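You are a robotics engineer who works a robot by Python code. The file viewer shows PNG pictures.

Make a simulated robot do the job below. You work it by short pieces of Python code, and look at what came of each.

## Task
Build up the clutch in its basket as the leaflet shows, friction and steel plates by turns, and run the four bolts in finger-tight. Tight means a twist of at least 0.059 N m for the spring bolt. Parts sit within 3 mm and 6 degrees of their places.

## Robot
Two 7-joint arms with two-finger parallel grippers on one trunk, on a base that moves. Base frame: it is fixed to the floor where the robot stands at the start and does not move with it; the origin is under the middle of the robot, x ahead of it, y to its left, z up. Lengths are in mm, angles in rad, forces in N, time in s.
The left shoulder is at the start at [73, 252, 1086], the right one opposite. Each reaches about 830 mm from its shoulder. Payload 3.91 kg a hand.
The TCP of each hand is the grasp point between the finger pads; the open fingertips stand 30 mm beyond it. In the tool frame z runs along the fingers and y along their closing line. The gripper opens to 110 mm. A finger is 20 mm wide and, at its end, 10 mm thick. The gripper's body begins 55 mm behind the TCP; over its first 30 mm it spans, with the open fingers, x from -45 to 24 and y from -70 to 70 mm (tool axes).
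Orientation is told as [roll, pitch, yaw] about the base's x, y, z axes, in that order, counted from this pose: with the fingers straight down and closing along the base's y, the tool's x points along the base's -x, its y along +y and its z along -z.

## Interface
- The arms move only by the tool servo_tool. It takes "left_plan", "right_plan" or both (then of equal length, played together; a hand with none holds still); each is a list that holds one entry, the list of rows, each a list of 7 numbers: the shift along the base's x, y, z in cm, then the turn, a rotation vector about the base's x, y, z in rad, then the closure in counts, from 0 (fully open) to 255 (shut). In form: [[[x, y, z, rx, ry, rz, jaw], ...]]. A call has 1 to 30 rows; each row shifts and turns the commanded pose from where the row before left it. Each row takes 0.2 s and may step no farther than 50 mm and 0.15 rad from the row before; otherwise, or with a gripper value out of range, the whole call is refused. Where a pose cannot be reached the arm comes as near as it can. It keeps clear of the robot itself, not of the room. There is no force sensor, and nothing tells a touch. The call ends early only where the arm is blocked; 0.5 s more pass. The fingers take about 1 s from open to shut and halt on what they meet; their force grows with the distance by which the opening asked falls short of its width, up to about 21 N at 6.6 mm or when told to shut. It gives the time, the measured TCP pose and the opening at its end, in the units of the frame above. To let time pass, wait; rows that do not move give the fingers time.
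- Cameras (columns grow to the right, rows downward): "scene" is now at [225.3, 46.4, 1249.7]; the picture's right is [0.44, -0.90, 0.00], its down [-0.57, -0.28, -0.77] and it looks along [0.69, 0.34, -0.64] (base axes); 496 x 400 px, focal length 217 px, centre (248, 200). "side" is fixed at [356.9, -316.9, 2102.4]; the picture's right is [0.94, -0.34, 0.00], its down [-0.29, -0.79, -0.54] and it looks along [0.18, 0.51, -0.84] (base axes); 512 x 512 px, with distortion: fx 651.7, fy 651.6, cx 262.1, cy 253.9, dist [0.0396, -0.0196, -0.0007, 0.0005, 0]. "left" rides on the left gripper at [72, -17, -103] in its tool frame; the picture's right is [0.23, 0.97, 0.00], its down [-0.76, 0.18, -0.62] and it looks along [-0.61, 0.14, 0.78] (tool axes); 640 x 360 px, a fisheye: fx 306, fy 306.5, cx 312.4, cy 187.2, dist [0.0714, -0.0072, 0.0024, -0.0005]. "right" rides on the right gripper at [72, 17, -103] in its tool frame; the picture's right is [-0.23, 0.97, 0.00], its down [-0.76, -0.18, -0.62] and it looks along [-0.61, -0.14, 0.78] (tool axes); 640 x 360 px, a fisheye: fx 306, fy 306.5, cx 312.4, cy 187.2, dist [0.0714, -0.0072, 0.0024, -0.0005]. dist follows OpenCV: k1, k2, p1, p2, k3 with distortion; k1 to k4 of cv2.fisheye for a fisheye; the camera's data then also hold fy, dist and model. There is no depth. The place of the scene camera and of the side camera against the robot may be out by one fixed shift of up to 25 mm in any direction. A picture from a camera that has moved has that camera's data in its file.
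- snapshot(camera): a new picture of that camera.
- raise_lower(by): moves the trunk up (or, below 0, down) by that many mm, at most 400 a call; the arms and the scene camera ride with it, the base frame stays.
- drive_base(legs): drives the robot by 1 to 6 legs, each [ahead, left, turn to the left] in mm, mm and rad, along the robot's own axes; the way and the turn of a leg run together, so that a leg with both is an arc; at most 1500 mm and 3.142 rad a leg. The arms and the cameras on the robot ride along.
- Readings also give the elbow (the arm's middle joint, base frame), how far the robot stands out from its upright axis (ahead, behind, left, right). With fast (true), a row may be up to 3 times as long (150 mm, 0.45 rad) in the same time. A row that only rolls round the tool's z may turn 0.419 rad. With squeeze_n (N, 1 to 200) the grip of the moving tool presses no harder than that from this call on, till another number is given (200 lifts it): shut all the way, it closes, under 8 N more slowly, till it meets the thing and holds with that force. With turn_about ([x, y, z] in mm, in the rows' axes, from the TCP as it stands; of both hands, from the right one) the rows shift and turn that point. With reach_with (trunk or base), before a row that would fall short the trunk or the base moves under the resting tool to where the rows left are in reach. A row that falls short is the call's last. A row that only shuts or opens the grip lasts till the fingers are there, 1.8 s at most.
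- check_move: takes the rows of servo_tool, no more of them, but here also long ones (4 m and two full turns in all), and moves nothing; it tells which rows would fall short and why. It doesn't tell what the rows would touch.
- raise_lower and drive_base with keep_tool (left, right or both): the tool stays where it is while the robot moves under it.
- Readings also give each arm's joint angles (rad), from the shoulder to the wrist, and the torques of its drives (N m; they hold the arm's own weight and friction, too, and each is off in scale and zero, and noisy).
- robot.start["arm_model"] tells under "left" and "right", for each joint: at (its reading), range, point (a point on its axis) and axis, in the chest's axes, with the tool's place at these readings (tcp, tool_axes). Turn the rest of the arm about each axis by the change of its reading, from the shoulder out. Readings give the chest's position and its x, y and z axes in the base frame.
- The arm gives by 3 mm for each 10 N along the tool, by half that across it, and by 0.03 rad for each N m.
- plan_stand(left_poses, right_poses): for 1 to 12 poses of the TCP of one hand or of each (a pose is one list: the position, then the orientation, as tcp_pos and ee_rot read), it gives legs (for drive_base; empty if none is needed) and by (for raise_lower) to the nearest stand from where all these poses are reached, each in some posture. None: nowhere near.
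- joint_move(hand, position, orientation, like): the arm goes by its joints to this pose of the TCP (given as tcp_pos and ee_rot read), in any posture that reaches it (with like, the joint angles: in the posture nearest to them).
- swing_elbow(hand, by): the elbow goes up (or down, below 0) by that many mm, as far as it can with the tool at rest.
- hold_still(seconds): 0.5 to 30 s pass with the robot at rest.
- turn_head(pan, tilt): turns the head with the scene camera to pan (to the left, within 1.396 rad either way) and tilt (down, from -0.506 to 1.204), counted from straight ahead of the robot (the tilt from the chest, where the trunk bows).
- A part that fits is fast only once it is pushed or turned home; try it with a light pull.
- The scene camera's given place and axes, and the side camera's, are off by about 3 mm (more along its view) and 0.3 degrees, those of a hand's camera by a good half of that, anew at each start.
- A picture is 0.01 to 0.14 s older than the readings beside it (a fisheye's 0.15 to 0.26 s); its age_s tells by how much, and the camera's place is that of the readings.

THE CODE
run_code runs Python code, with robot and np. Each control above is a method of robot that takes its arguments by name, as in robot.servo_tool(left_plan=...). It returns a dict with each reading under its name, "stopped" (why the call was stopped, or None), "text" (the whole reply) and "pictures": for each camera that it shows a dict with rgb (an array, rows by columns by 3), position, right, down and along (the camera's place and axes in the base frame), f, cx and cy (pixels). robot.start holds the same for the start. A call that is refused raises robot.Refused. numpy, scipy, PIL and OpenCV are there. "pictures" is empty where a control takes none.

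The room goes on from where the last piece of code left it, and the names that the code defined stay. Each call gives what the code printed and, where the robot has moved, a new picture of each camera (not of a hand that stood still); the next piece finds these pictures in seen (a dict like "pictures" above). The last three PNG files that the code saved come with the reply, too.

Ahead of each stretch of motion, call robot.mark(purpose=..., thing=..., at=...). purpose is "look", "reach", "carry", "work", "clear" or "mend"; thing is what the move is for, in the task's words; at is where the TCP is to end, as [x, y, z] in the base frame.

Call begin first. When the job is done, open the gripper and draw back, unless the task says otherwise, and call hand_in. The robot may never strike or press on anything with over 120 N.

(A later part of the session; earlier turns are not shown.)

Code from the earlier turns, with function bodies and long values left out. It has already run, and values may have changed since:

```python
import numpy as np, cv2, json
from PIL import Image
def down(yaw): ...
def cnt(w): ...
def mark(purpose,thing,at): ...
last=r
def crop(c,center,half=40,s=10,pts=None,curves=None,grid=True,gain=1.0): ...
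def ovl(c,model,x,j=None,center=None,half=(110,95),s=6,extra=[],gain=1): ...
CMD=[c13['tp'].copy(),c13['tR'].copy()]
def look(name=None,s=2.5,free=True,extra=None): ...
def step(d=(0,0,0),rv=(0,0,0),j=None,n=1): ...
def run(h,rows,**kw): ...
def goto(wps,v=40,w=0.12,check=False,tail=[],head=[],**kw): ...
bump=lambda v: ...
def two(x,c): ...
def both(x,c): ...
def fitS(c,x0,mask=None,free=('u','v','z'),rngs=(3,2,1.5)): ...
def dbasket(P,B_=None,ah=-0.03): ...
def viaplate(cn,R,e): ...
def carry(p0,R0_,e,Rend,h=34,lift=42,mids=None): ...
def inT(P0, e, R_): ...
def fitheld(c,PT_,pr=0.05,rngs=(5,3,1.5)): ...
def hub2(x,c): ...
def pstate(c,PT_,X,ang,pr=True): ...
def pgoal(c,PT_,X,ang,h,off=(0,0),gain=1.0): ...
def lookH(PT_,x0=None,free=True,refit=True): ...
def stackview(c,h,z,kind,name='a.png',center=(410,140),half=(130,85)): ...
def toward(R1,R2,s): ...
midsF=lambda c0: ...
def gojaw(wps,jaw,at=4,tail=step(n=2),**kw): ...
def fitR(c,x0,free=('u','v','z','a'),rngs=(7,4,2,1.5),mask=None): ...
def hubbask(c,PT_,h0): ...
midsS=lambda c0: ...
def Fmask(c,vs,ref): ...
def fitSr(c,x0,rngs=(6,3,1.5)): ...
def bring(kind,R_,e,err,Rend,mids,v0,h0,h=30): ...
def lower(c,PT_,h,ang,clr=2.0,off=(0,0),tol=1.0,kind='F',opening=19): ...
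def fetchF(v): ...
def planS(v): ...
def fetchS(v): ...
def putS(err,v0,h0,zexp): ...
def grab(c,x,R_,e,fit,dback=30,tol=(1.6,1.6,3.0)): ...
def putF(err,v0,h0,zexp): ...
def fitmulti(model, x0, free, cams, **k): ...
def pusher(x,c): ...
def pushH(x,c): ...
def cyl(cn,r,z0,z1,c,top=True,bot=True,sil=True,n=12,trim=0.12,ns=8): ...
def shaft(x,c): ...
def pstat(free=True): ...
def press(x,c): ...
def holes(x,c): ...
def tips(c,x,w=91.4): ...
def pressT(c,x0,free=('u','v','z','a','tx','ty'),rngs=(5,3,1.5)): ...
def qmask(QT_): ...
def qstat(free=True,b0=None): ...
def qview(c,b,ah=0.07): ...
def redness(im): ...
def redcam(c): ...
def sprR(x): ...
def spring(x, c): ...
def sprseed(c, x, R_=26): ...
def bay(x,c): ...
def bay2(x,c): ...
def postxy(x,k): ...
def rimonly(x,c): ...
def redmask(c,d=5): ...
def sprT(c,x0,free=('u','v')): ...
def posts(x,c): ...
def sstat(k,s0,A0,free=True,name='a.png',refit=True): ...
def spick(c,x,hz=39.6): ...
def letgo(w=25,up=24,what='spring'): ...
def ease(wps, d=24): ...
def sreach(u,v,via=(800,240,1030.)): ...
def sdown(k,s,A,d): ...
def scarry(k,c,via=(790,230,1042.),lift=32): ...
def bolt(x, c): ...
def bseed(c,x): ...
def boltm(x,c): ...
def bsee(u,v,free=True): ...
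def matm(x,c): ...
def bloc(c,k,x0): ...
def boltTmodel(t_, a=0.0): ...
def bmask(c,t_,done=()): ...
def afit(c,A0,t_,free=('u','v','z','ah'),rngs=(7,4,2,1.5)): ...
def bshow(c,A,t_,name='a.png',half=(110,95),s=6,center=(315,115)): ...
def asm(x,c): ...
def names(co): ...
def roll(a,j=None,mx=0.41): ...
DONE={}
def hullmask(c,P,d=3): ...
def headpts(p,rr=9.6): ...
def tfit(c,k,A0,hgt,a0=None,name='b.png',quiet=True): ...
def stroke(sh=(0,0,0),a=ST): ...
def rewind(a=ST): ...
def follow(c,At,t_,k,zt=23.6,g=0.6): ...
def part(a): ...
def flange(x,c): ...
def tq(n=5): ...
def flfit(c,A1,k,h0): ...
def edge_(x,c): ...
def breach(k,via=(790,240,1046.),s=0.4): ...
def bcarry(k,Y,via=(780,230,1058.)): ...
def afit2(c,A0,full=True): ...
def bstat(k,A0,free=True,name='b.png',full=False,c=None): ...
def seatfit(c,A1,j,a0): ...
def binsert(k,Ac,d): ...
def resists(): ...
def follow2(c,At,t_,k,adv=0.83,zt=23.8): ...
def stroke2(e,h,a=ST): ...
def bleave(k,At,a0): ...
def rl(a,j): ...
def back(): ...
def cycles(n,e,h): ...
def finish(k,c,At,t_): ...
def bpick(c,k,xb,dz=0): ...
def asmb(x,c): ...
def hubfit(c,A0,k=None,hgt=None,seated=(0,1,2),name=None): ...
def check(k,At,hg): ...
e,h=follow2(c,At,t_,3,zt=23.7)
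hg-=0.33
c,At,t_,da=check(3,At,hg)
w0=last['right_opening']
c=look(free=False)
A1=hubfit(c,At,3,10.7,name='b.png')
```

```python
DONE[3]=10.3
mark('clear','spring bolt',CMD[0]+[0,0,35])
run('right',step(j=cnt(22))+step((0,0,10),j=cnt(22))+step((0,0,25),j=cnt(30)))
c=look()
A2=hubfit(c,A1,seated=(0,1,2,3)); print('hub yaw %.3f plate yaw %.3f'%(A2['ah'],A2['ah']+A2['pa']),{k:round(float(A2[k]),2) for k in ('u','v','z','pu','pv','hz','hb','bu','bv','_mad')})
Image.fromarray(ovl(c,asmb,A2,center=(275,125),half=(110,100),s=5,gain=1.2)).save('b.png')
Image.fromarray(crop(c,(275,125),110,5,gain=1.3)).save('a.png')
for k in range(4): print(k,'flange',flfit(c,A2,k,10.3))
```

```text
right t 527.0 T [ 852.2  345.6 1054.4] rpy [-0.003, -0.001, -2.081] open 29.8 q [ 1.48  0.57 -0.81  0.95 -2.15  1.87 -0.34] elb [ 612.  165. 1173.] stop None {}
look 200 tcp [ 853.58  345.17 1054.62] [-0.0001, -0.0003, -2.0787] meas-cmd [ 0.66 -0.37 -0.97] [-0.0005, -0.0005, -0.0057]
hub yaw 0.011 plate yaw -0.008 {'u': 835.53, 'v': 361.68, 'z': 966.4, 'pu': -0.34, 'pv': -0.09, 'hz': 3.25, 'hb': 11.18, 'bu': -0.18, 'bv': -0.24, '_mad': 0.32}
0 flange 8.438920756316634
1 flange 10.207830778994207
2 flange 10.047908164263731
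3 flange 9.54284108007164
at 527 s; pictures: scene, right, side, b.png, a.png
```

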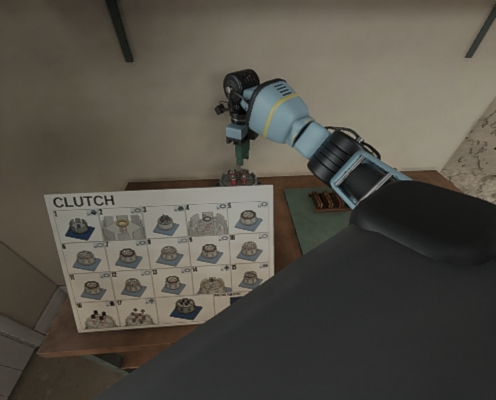

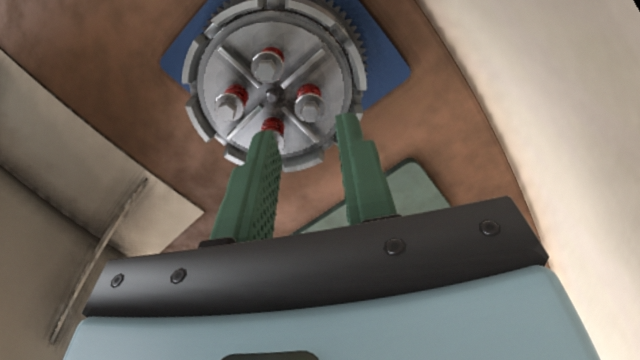

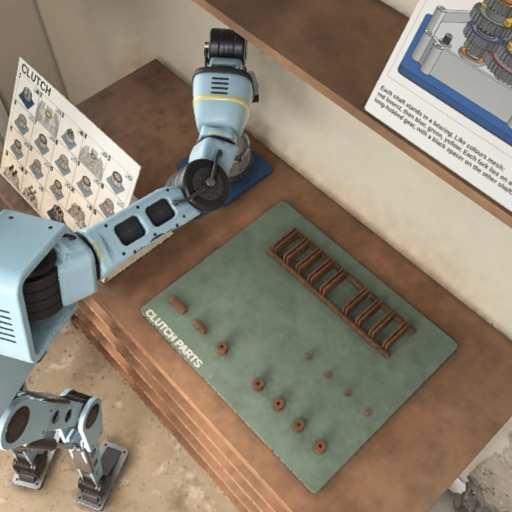

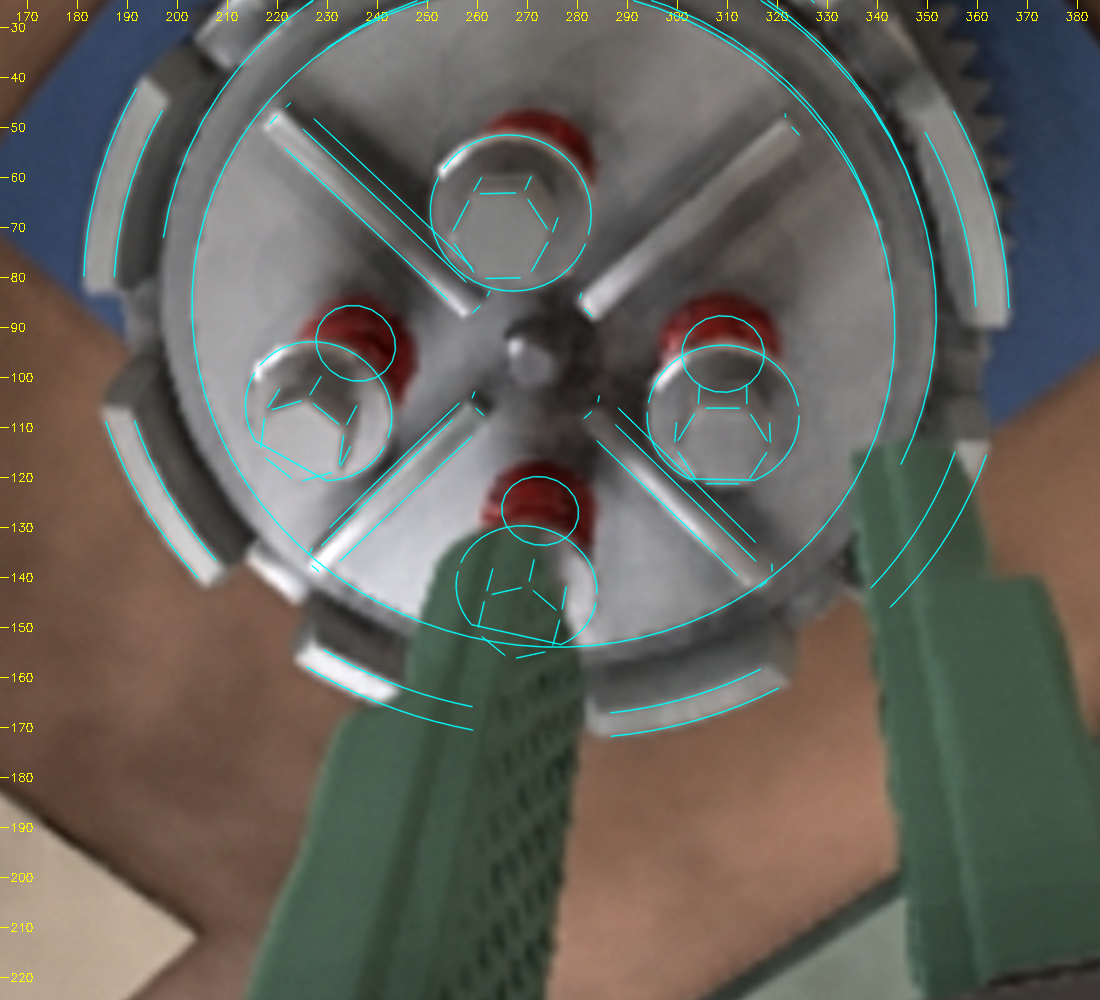

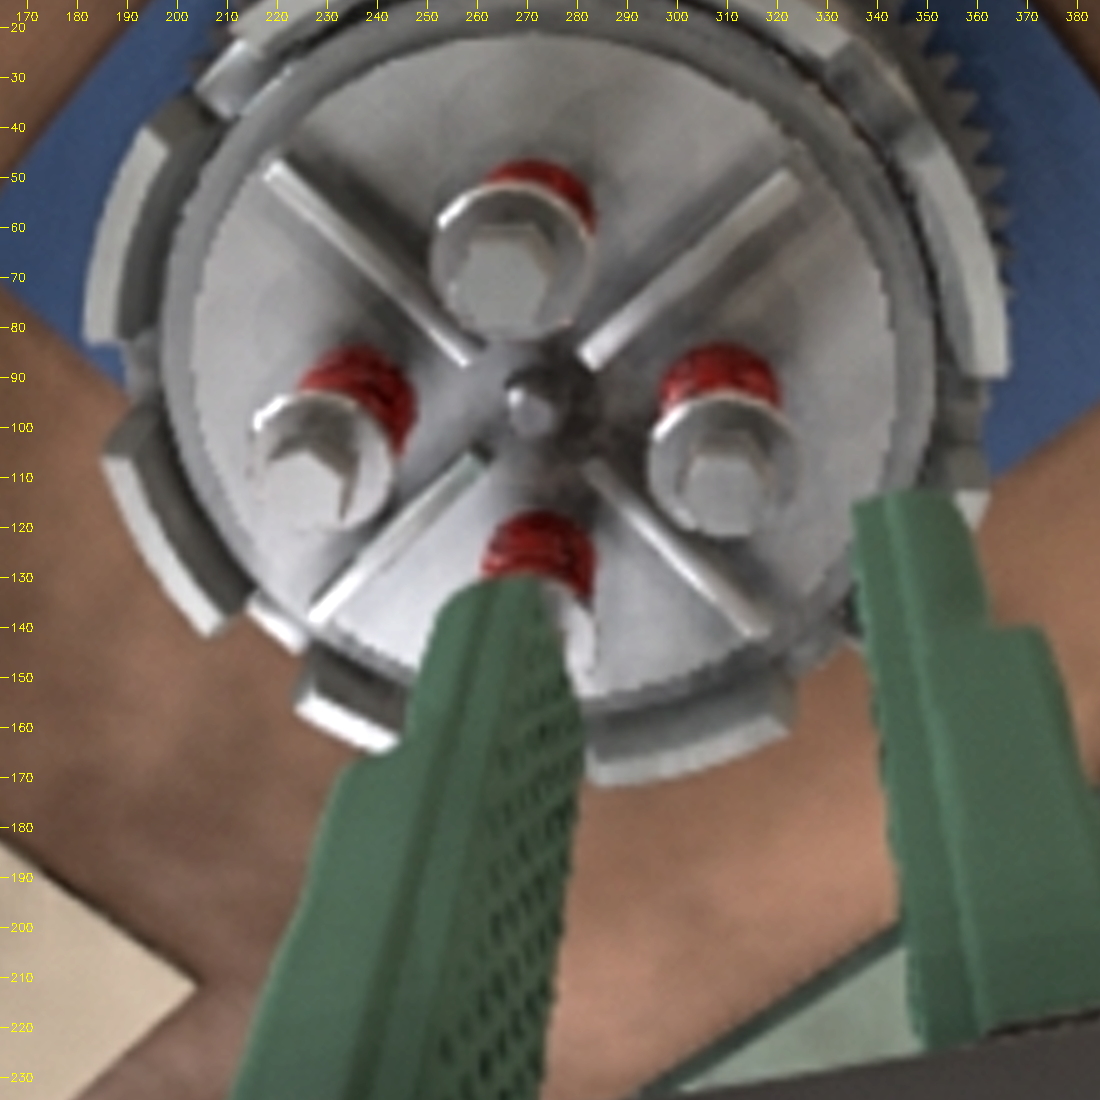

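```python
tgt=np.array([745.,200.,1075.])
mark('clear','clutch',tgt)
goto([(tgt,down(-1.2),0,30)],tail=step(j=0,n=2))
c=look()
s=robot.snapshot(camera='side')['pictures']['side']; Image.fromarray(s['rgb'][90:250,140:300]).resize((960,960),Image.BICUBIC).save('a.png')
s=robot.snapshot(camera='scene')['pictures']['scene']; Image.fromarray(s['rgb'][140:220,190:290]).resize((1000,800),Image.BICUBIC).save('b.png')
```

```text
right t 529.2 T [ 745.7  199.6 1074.3] rpy [-0.002, 0.003, -1.2] open 110.1 q [ 1.35  1.21 -0.95  1.72 -1.68  1.8  -0.96] elb [ 556.  -30. 1198.] stop None {}
look 201 tcp [ 746.42  200.38 1073.54] [-0.0049, 0.0033, -1.1999] meas-cmd [ 1.42  0.38 -1.46] [0.0013, 0.0058, 0.0001]
at 529 s; pictures: scene, right, side, a.png, b.png
```

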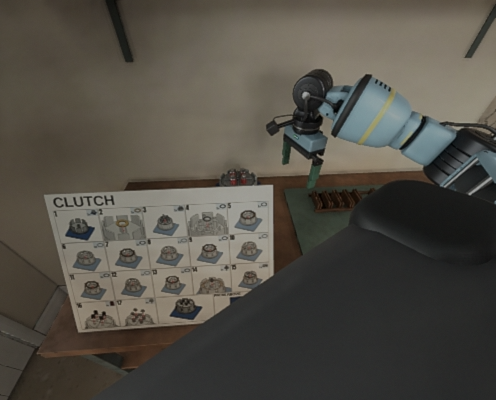

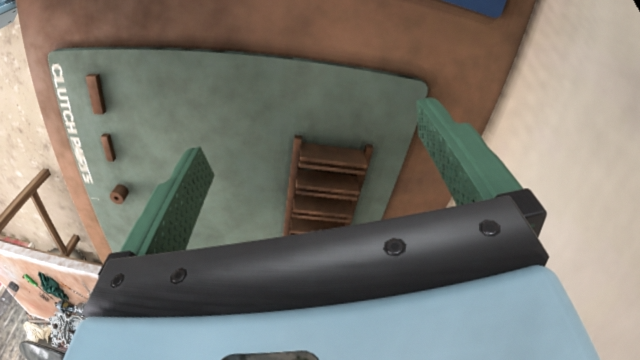

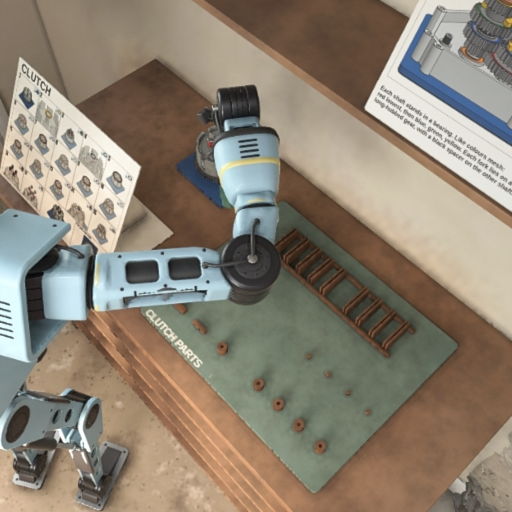

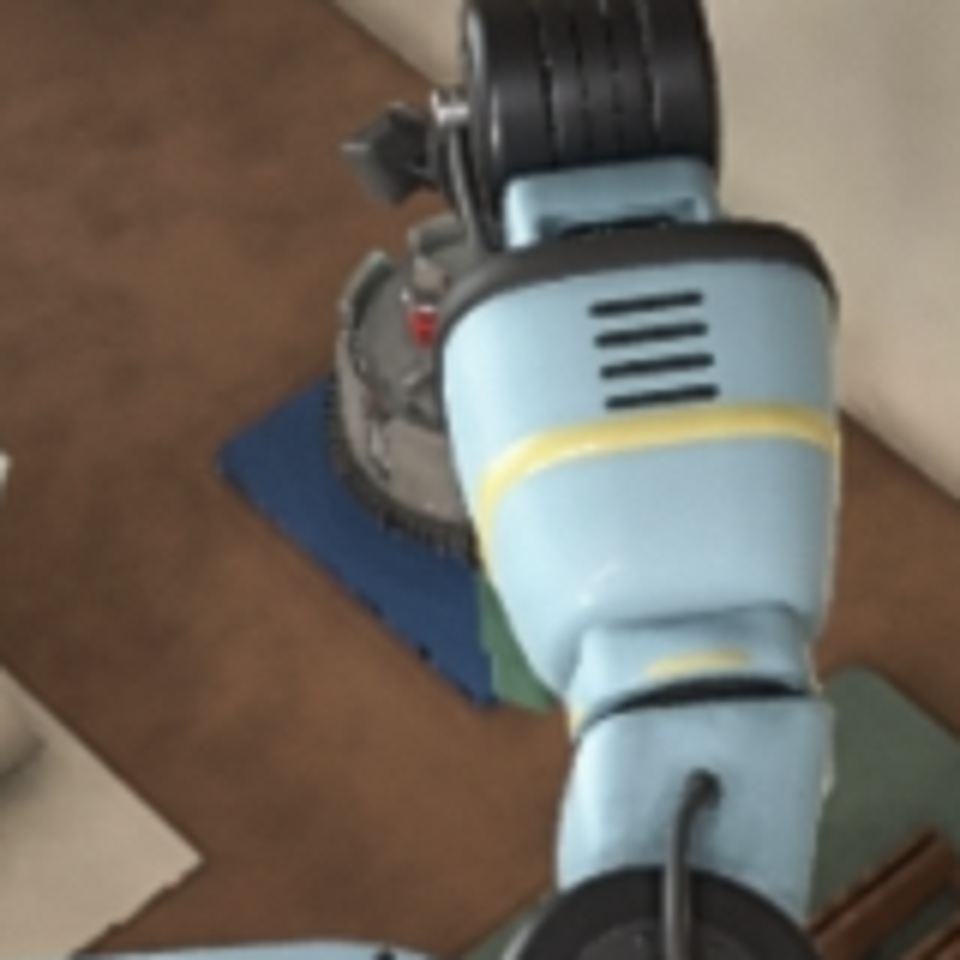

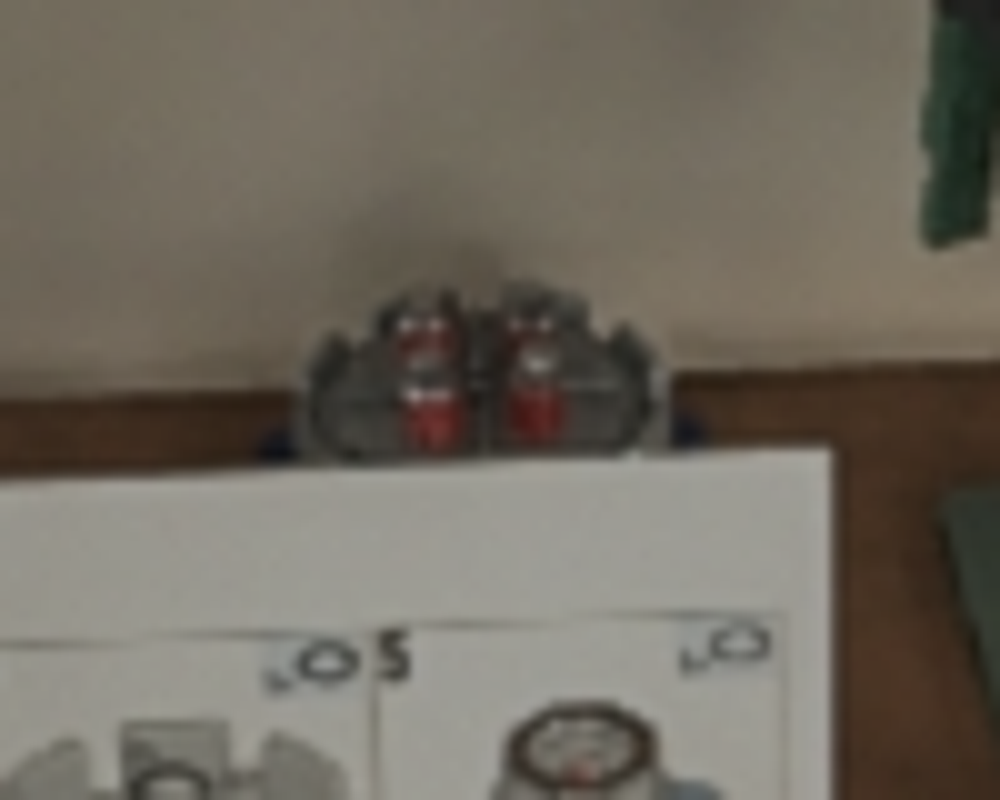

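Request:
hand_in()

```text
Handed in.
```

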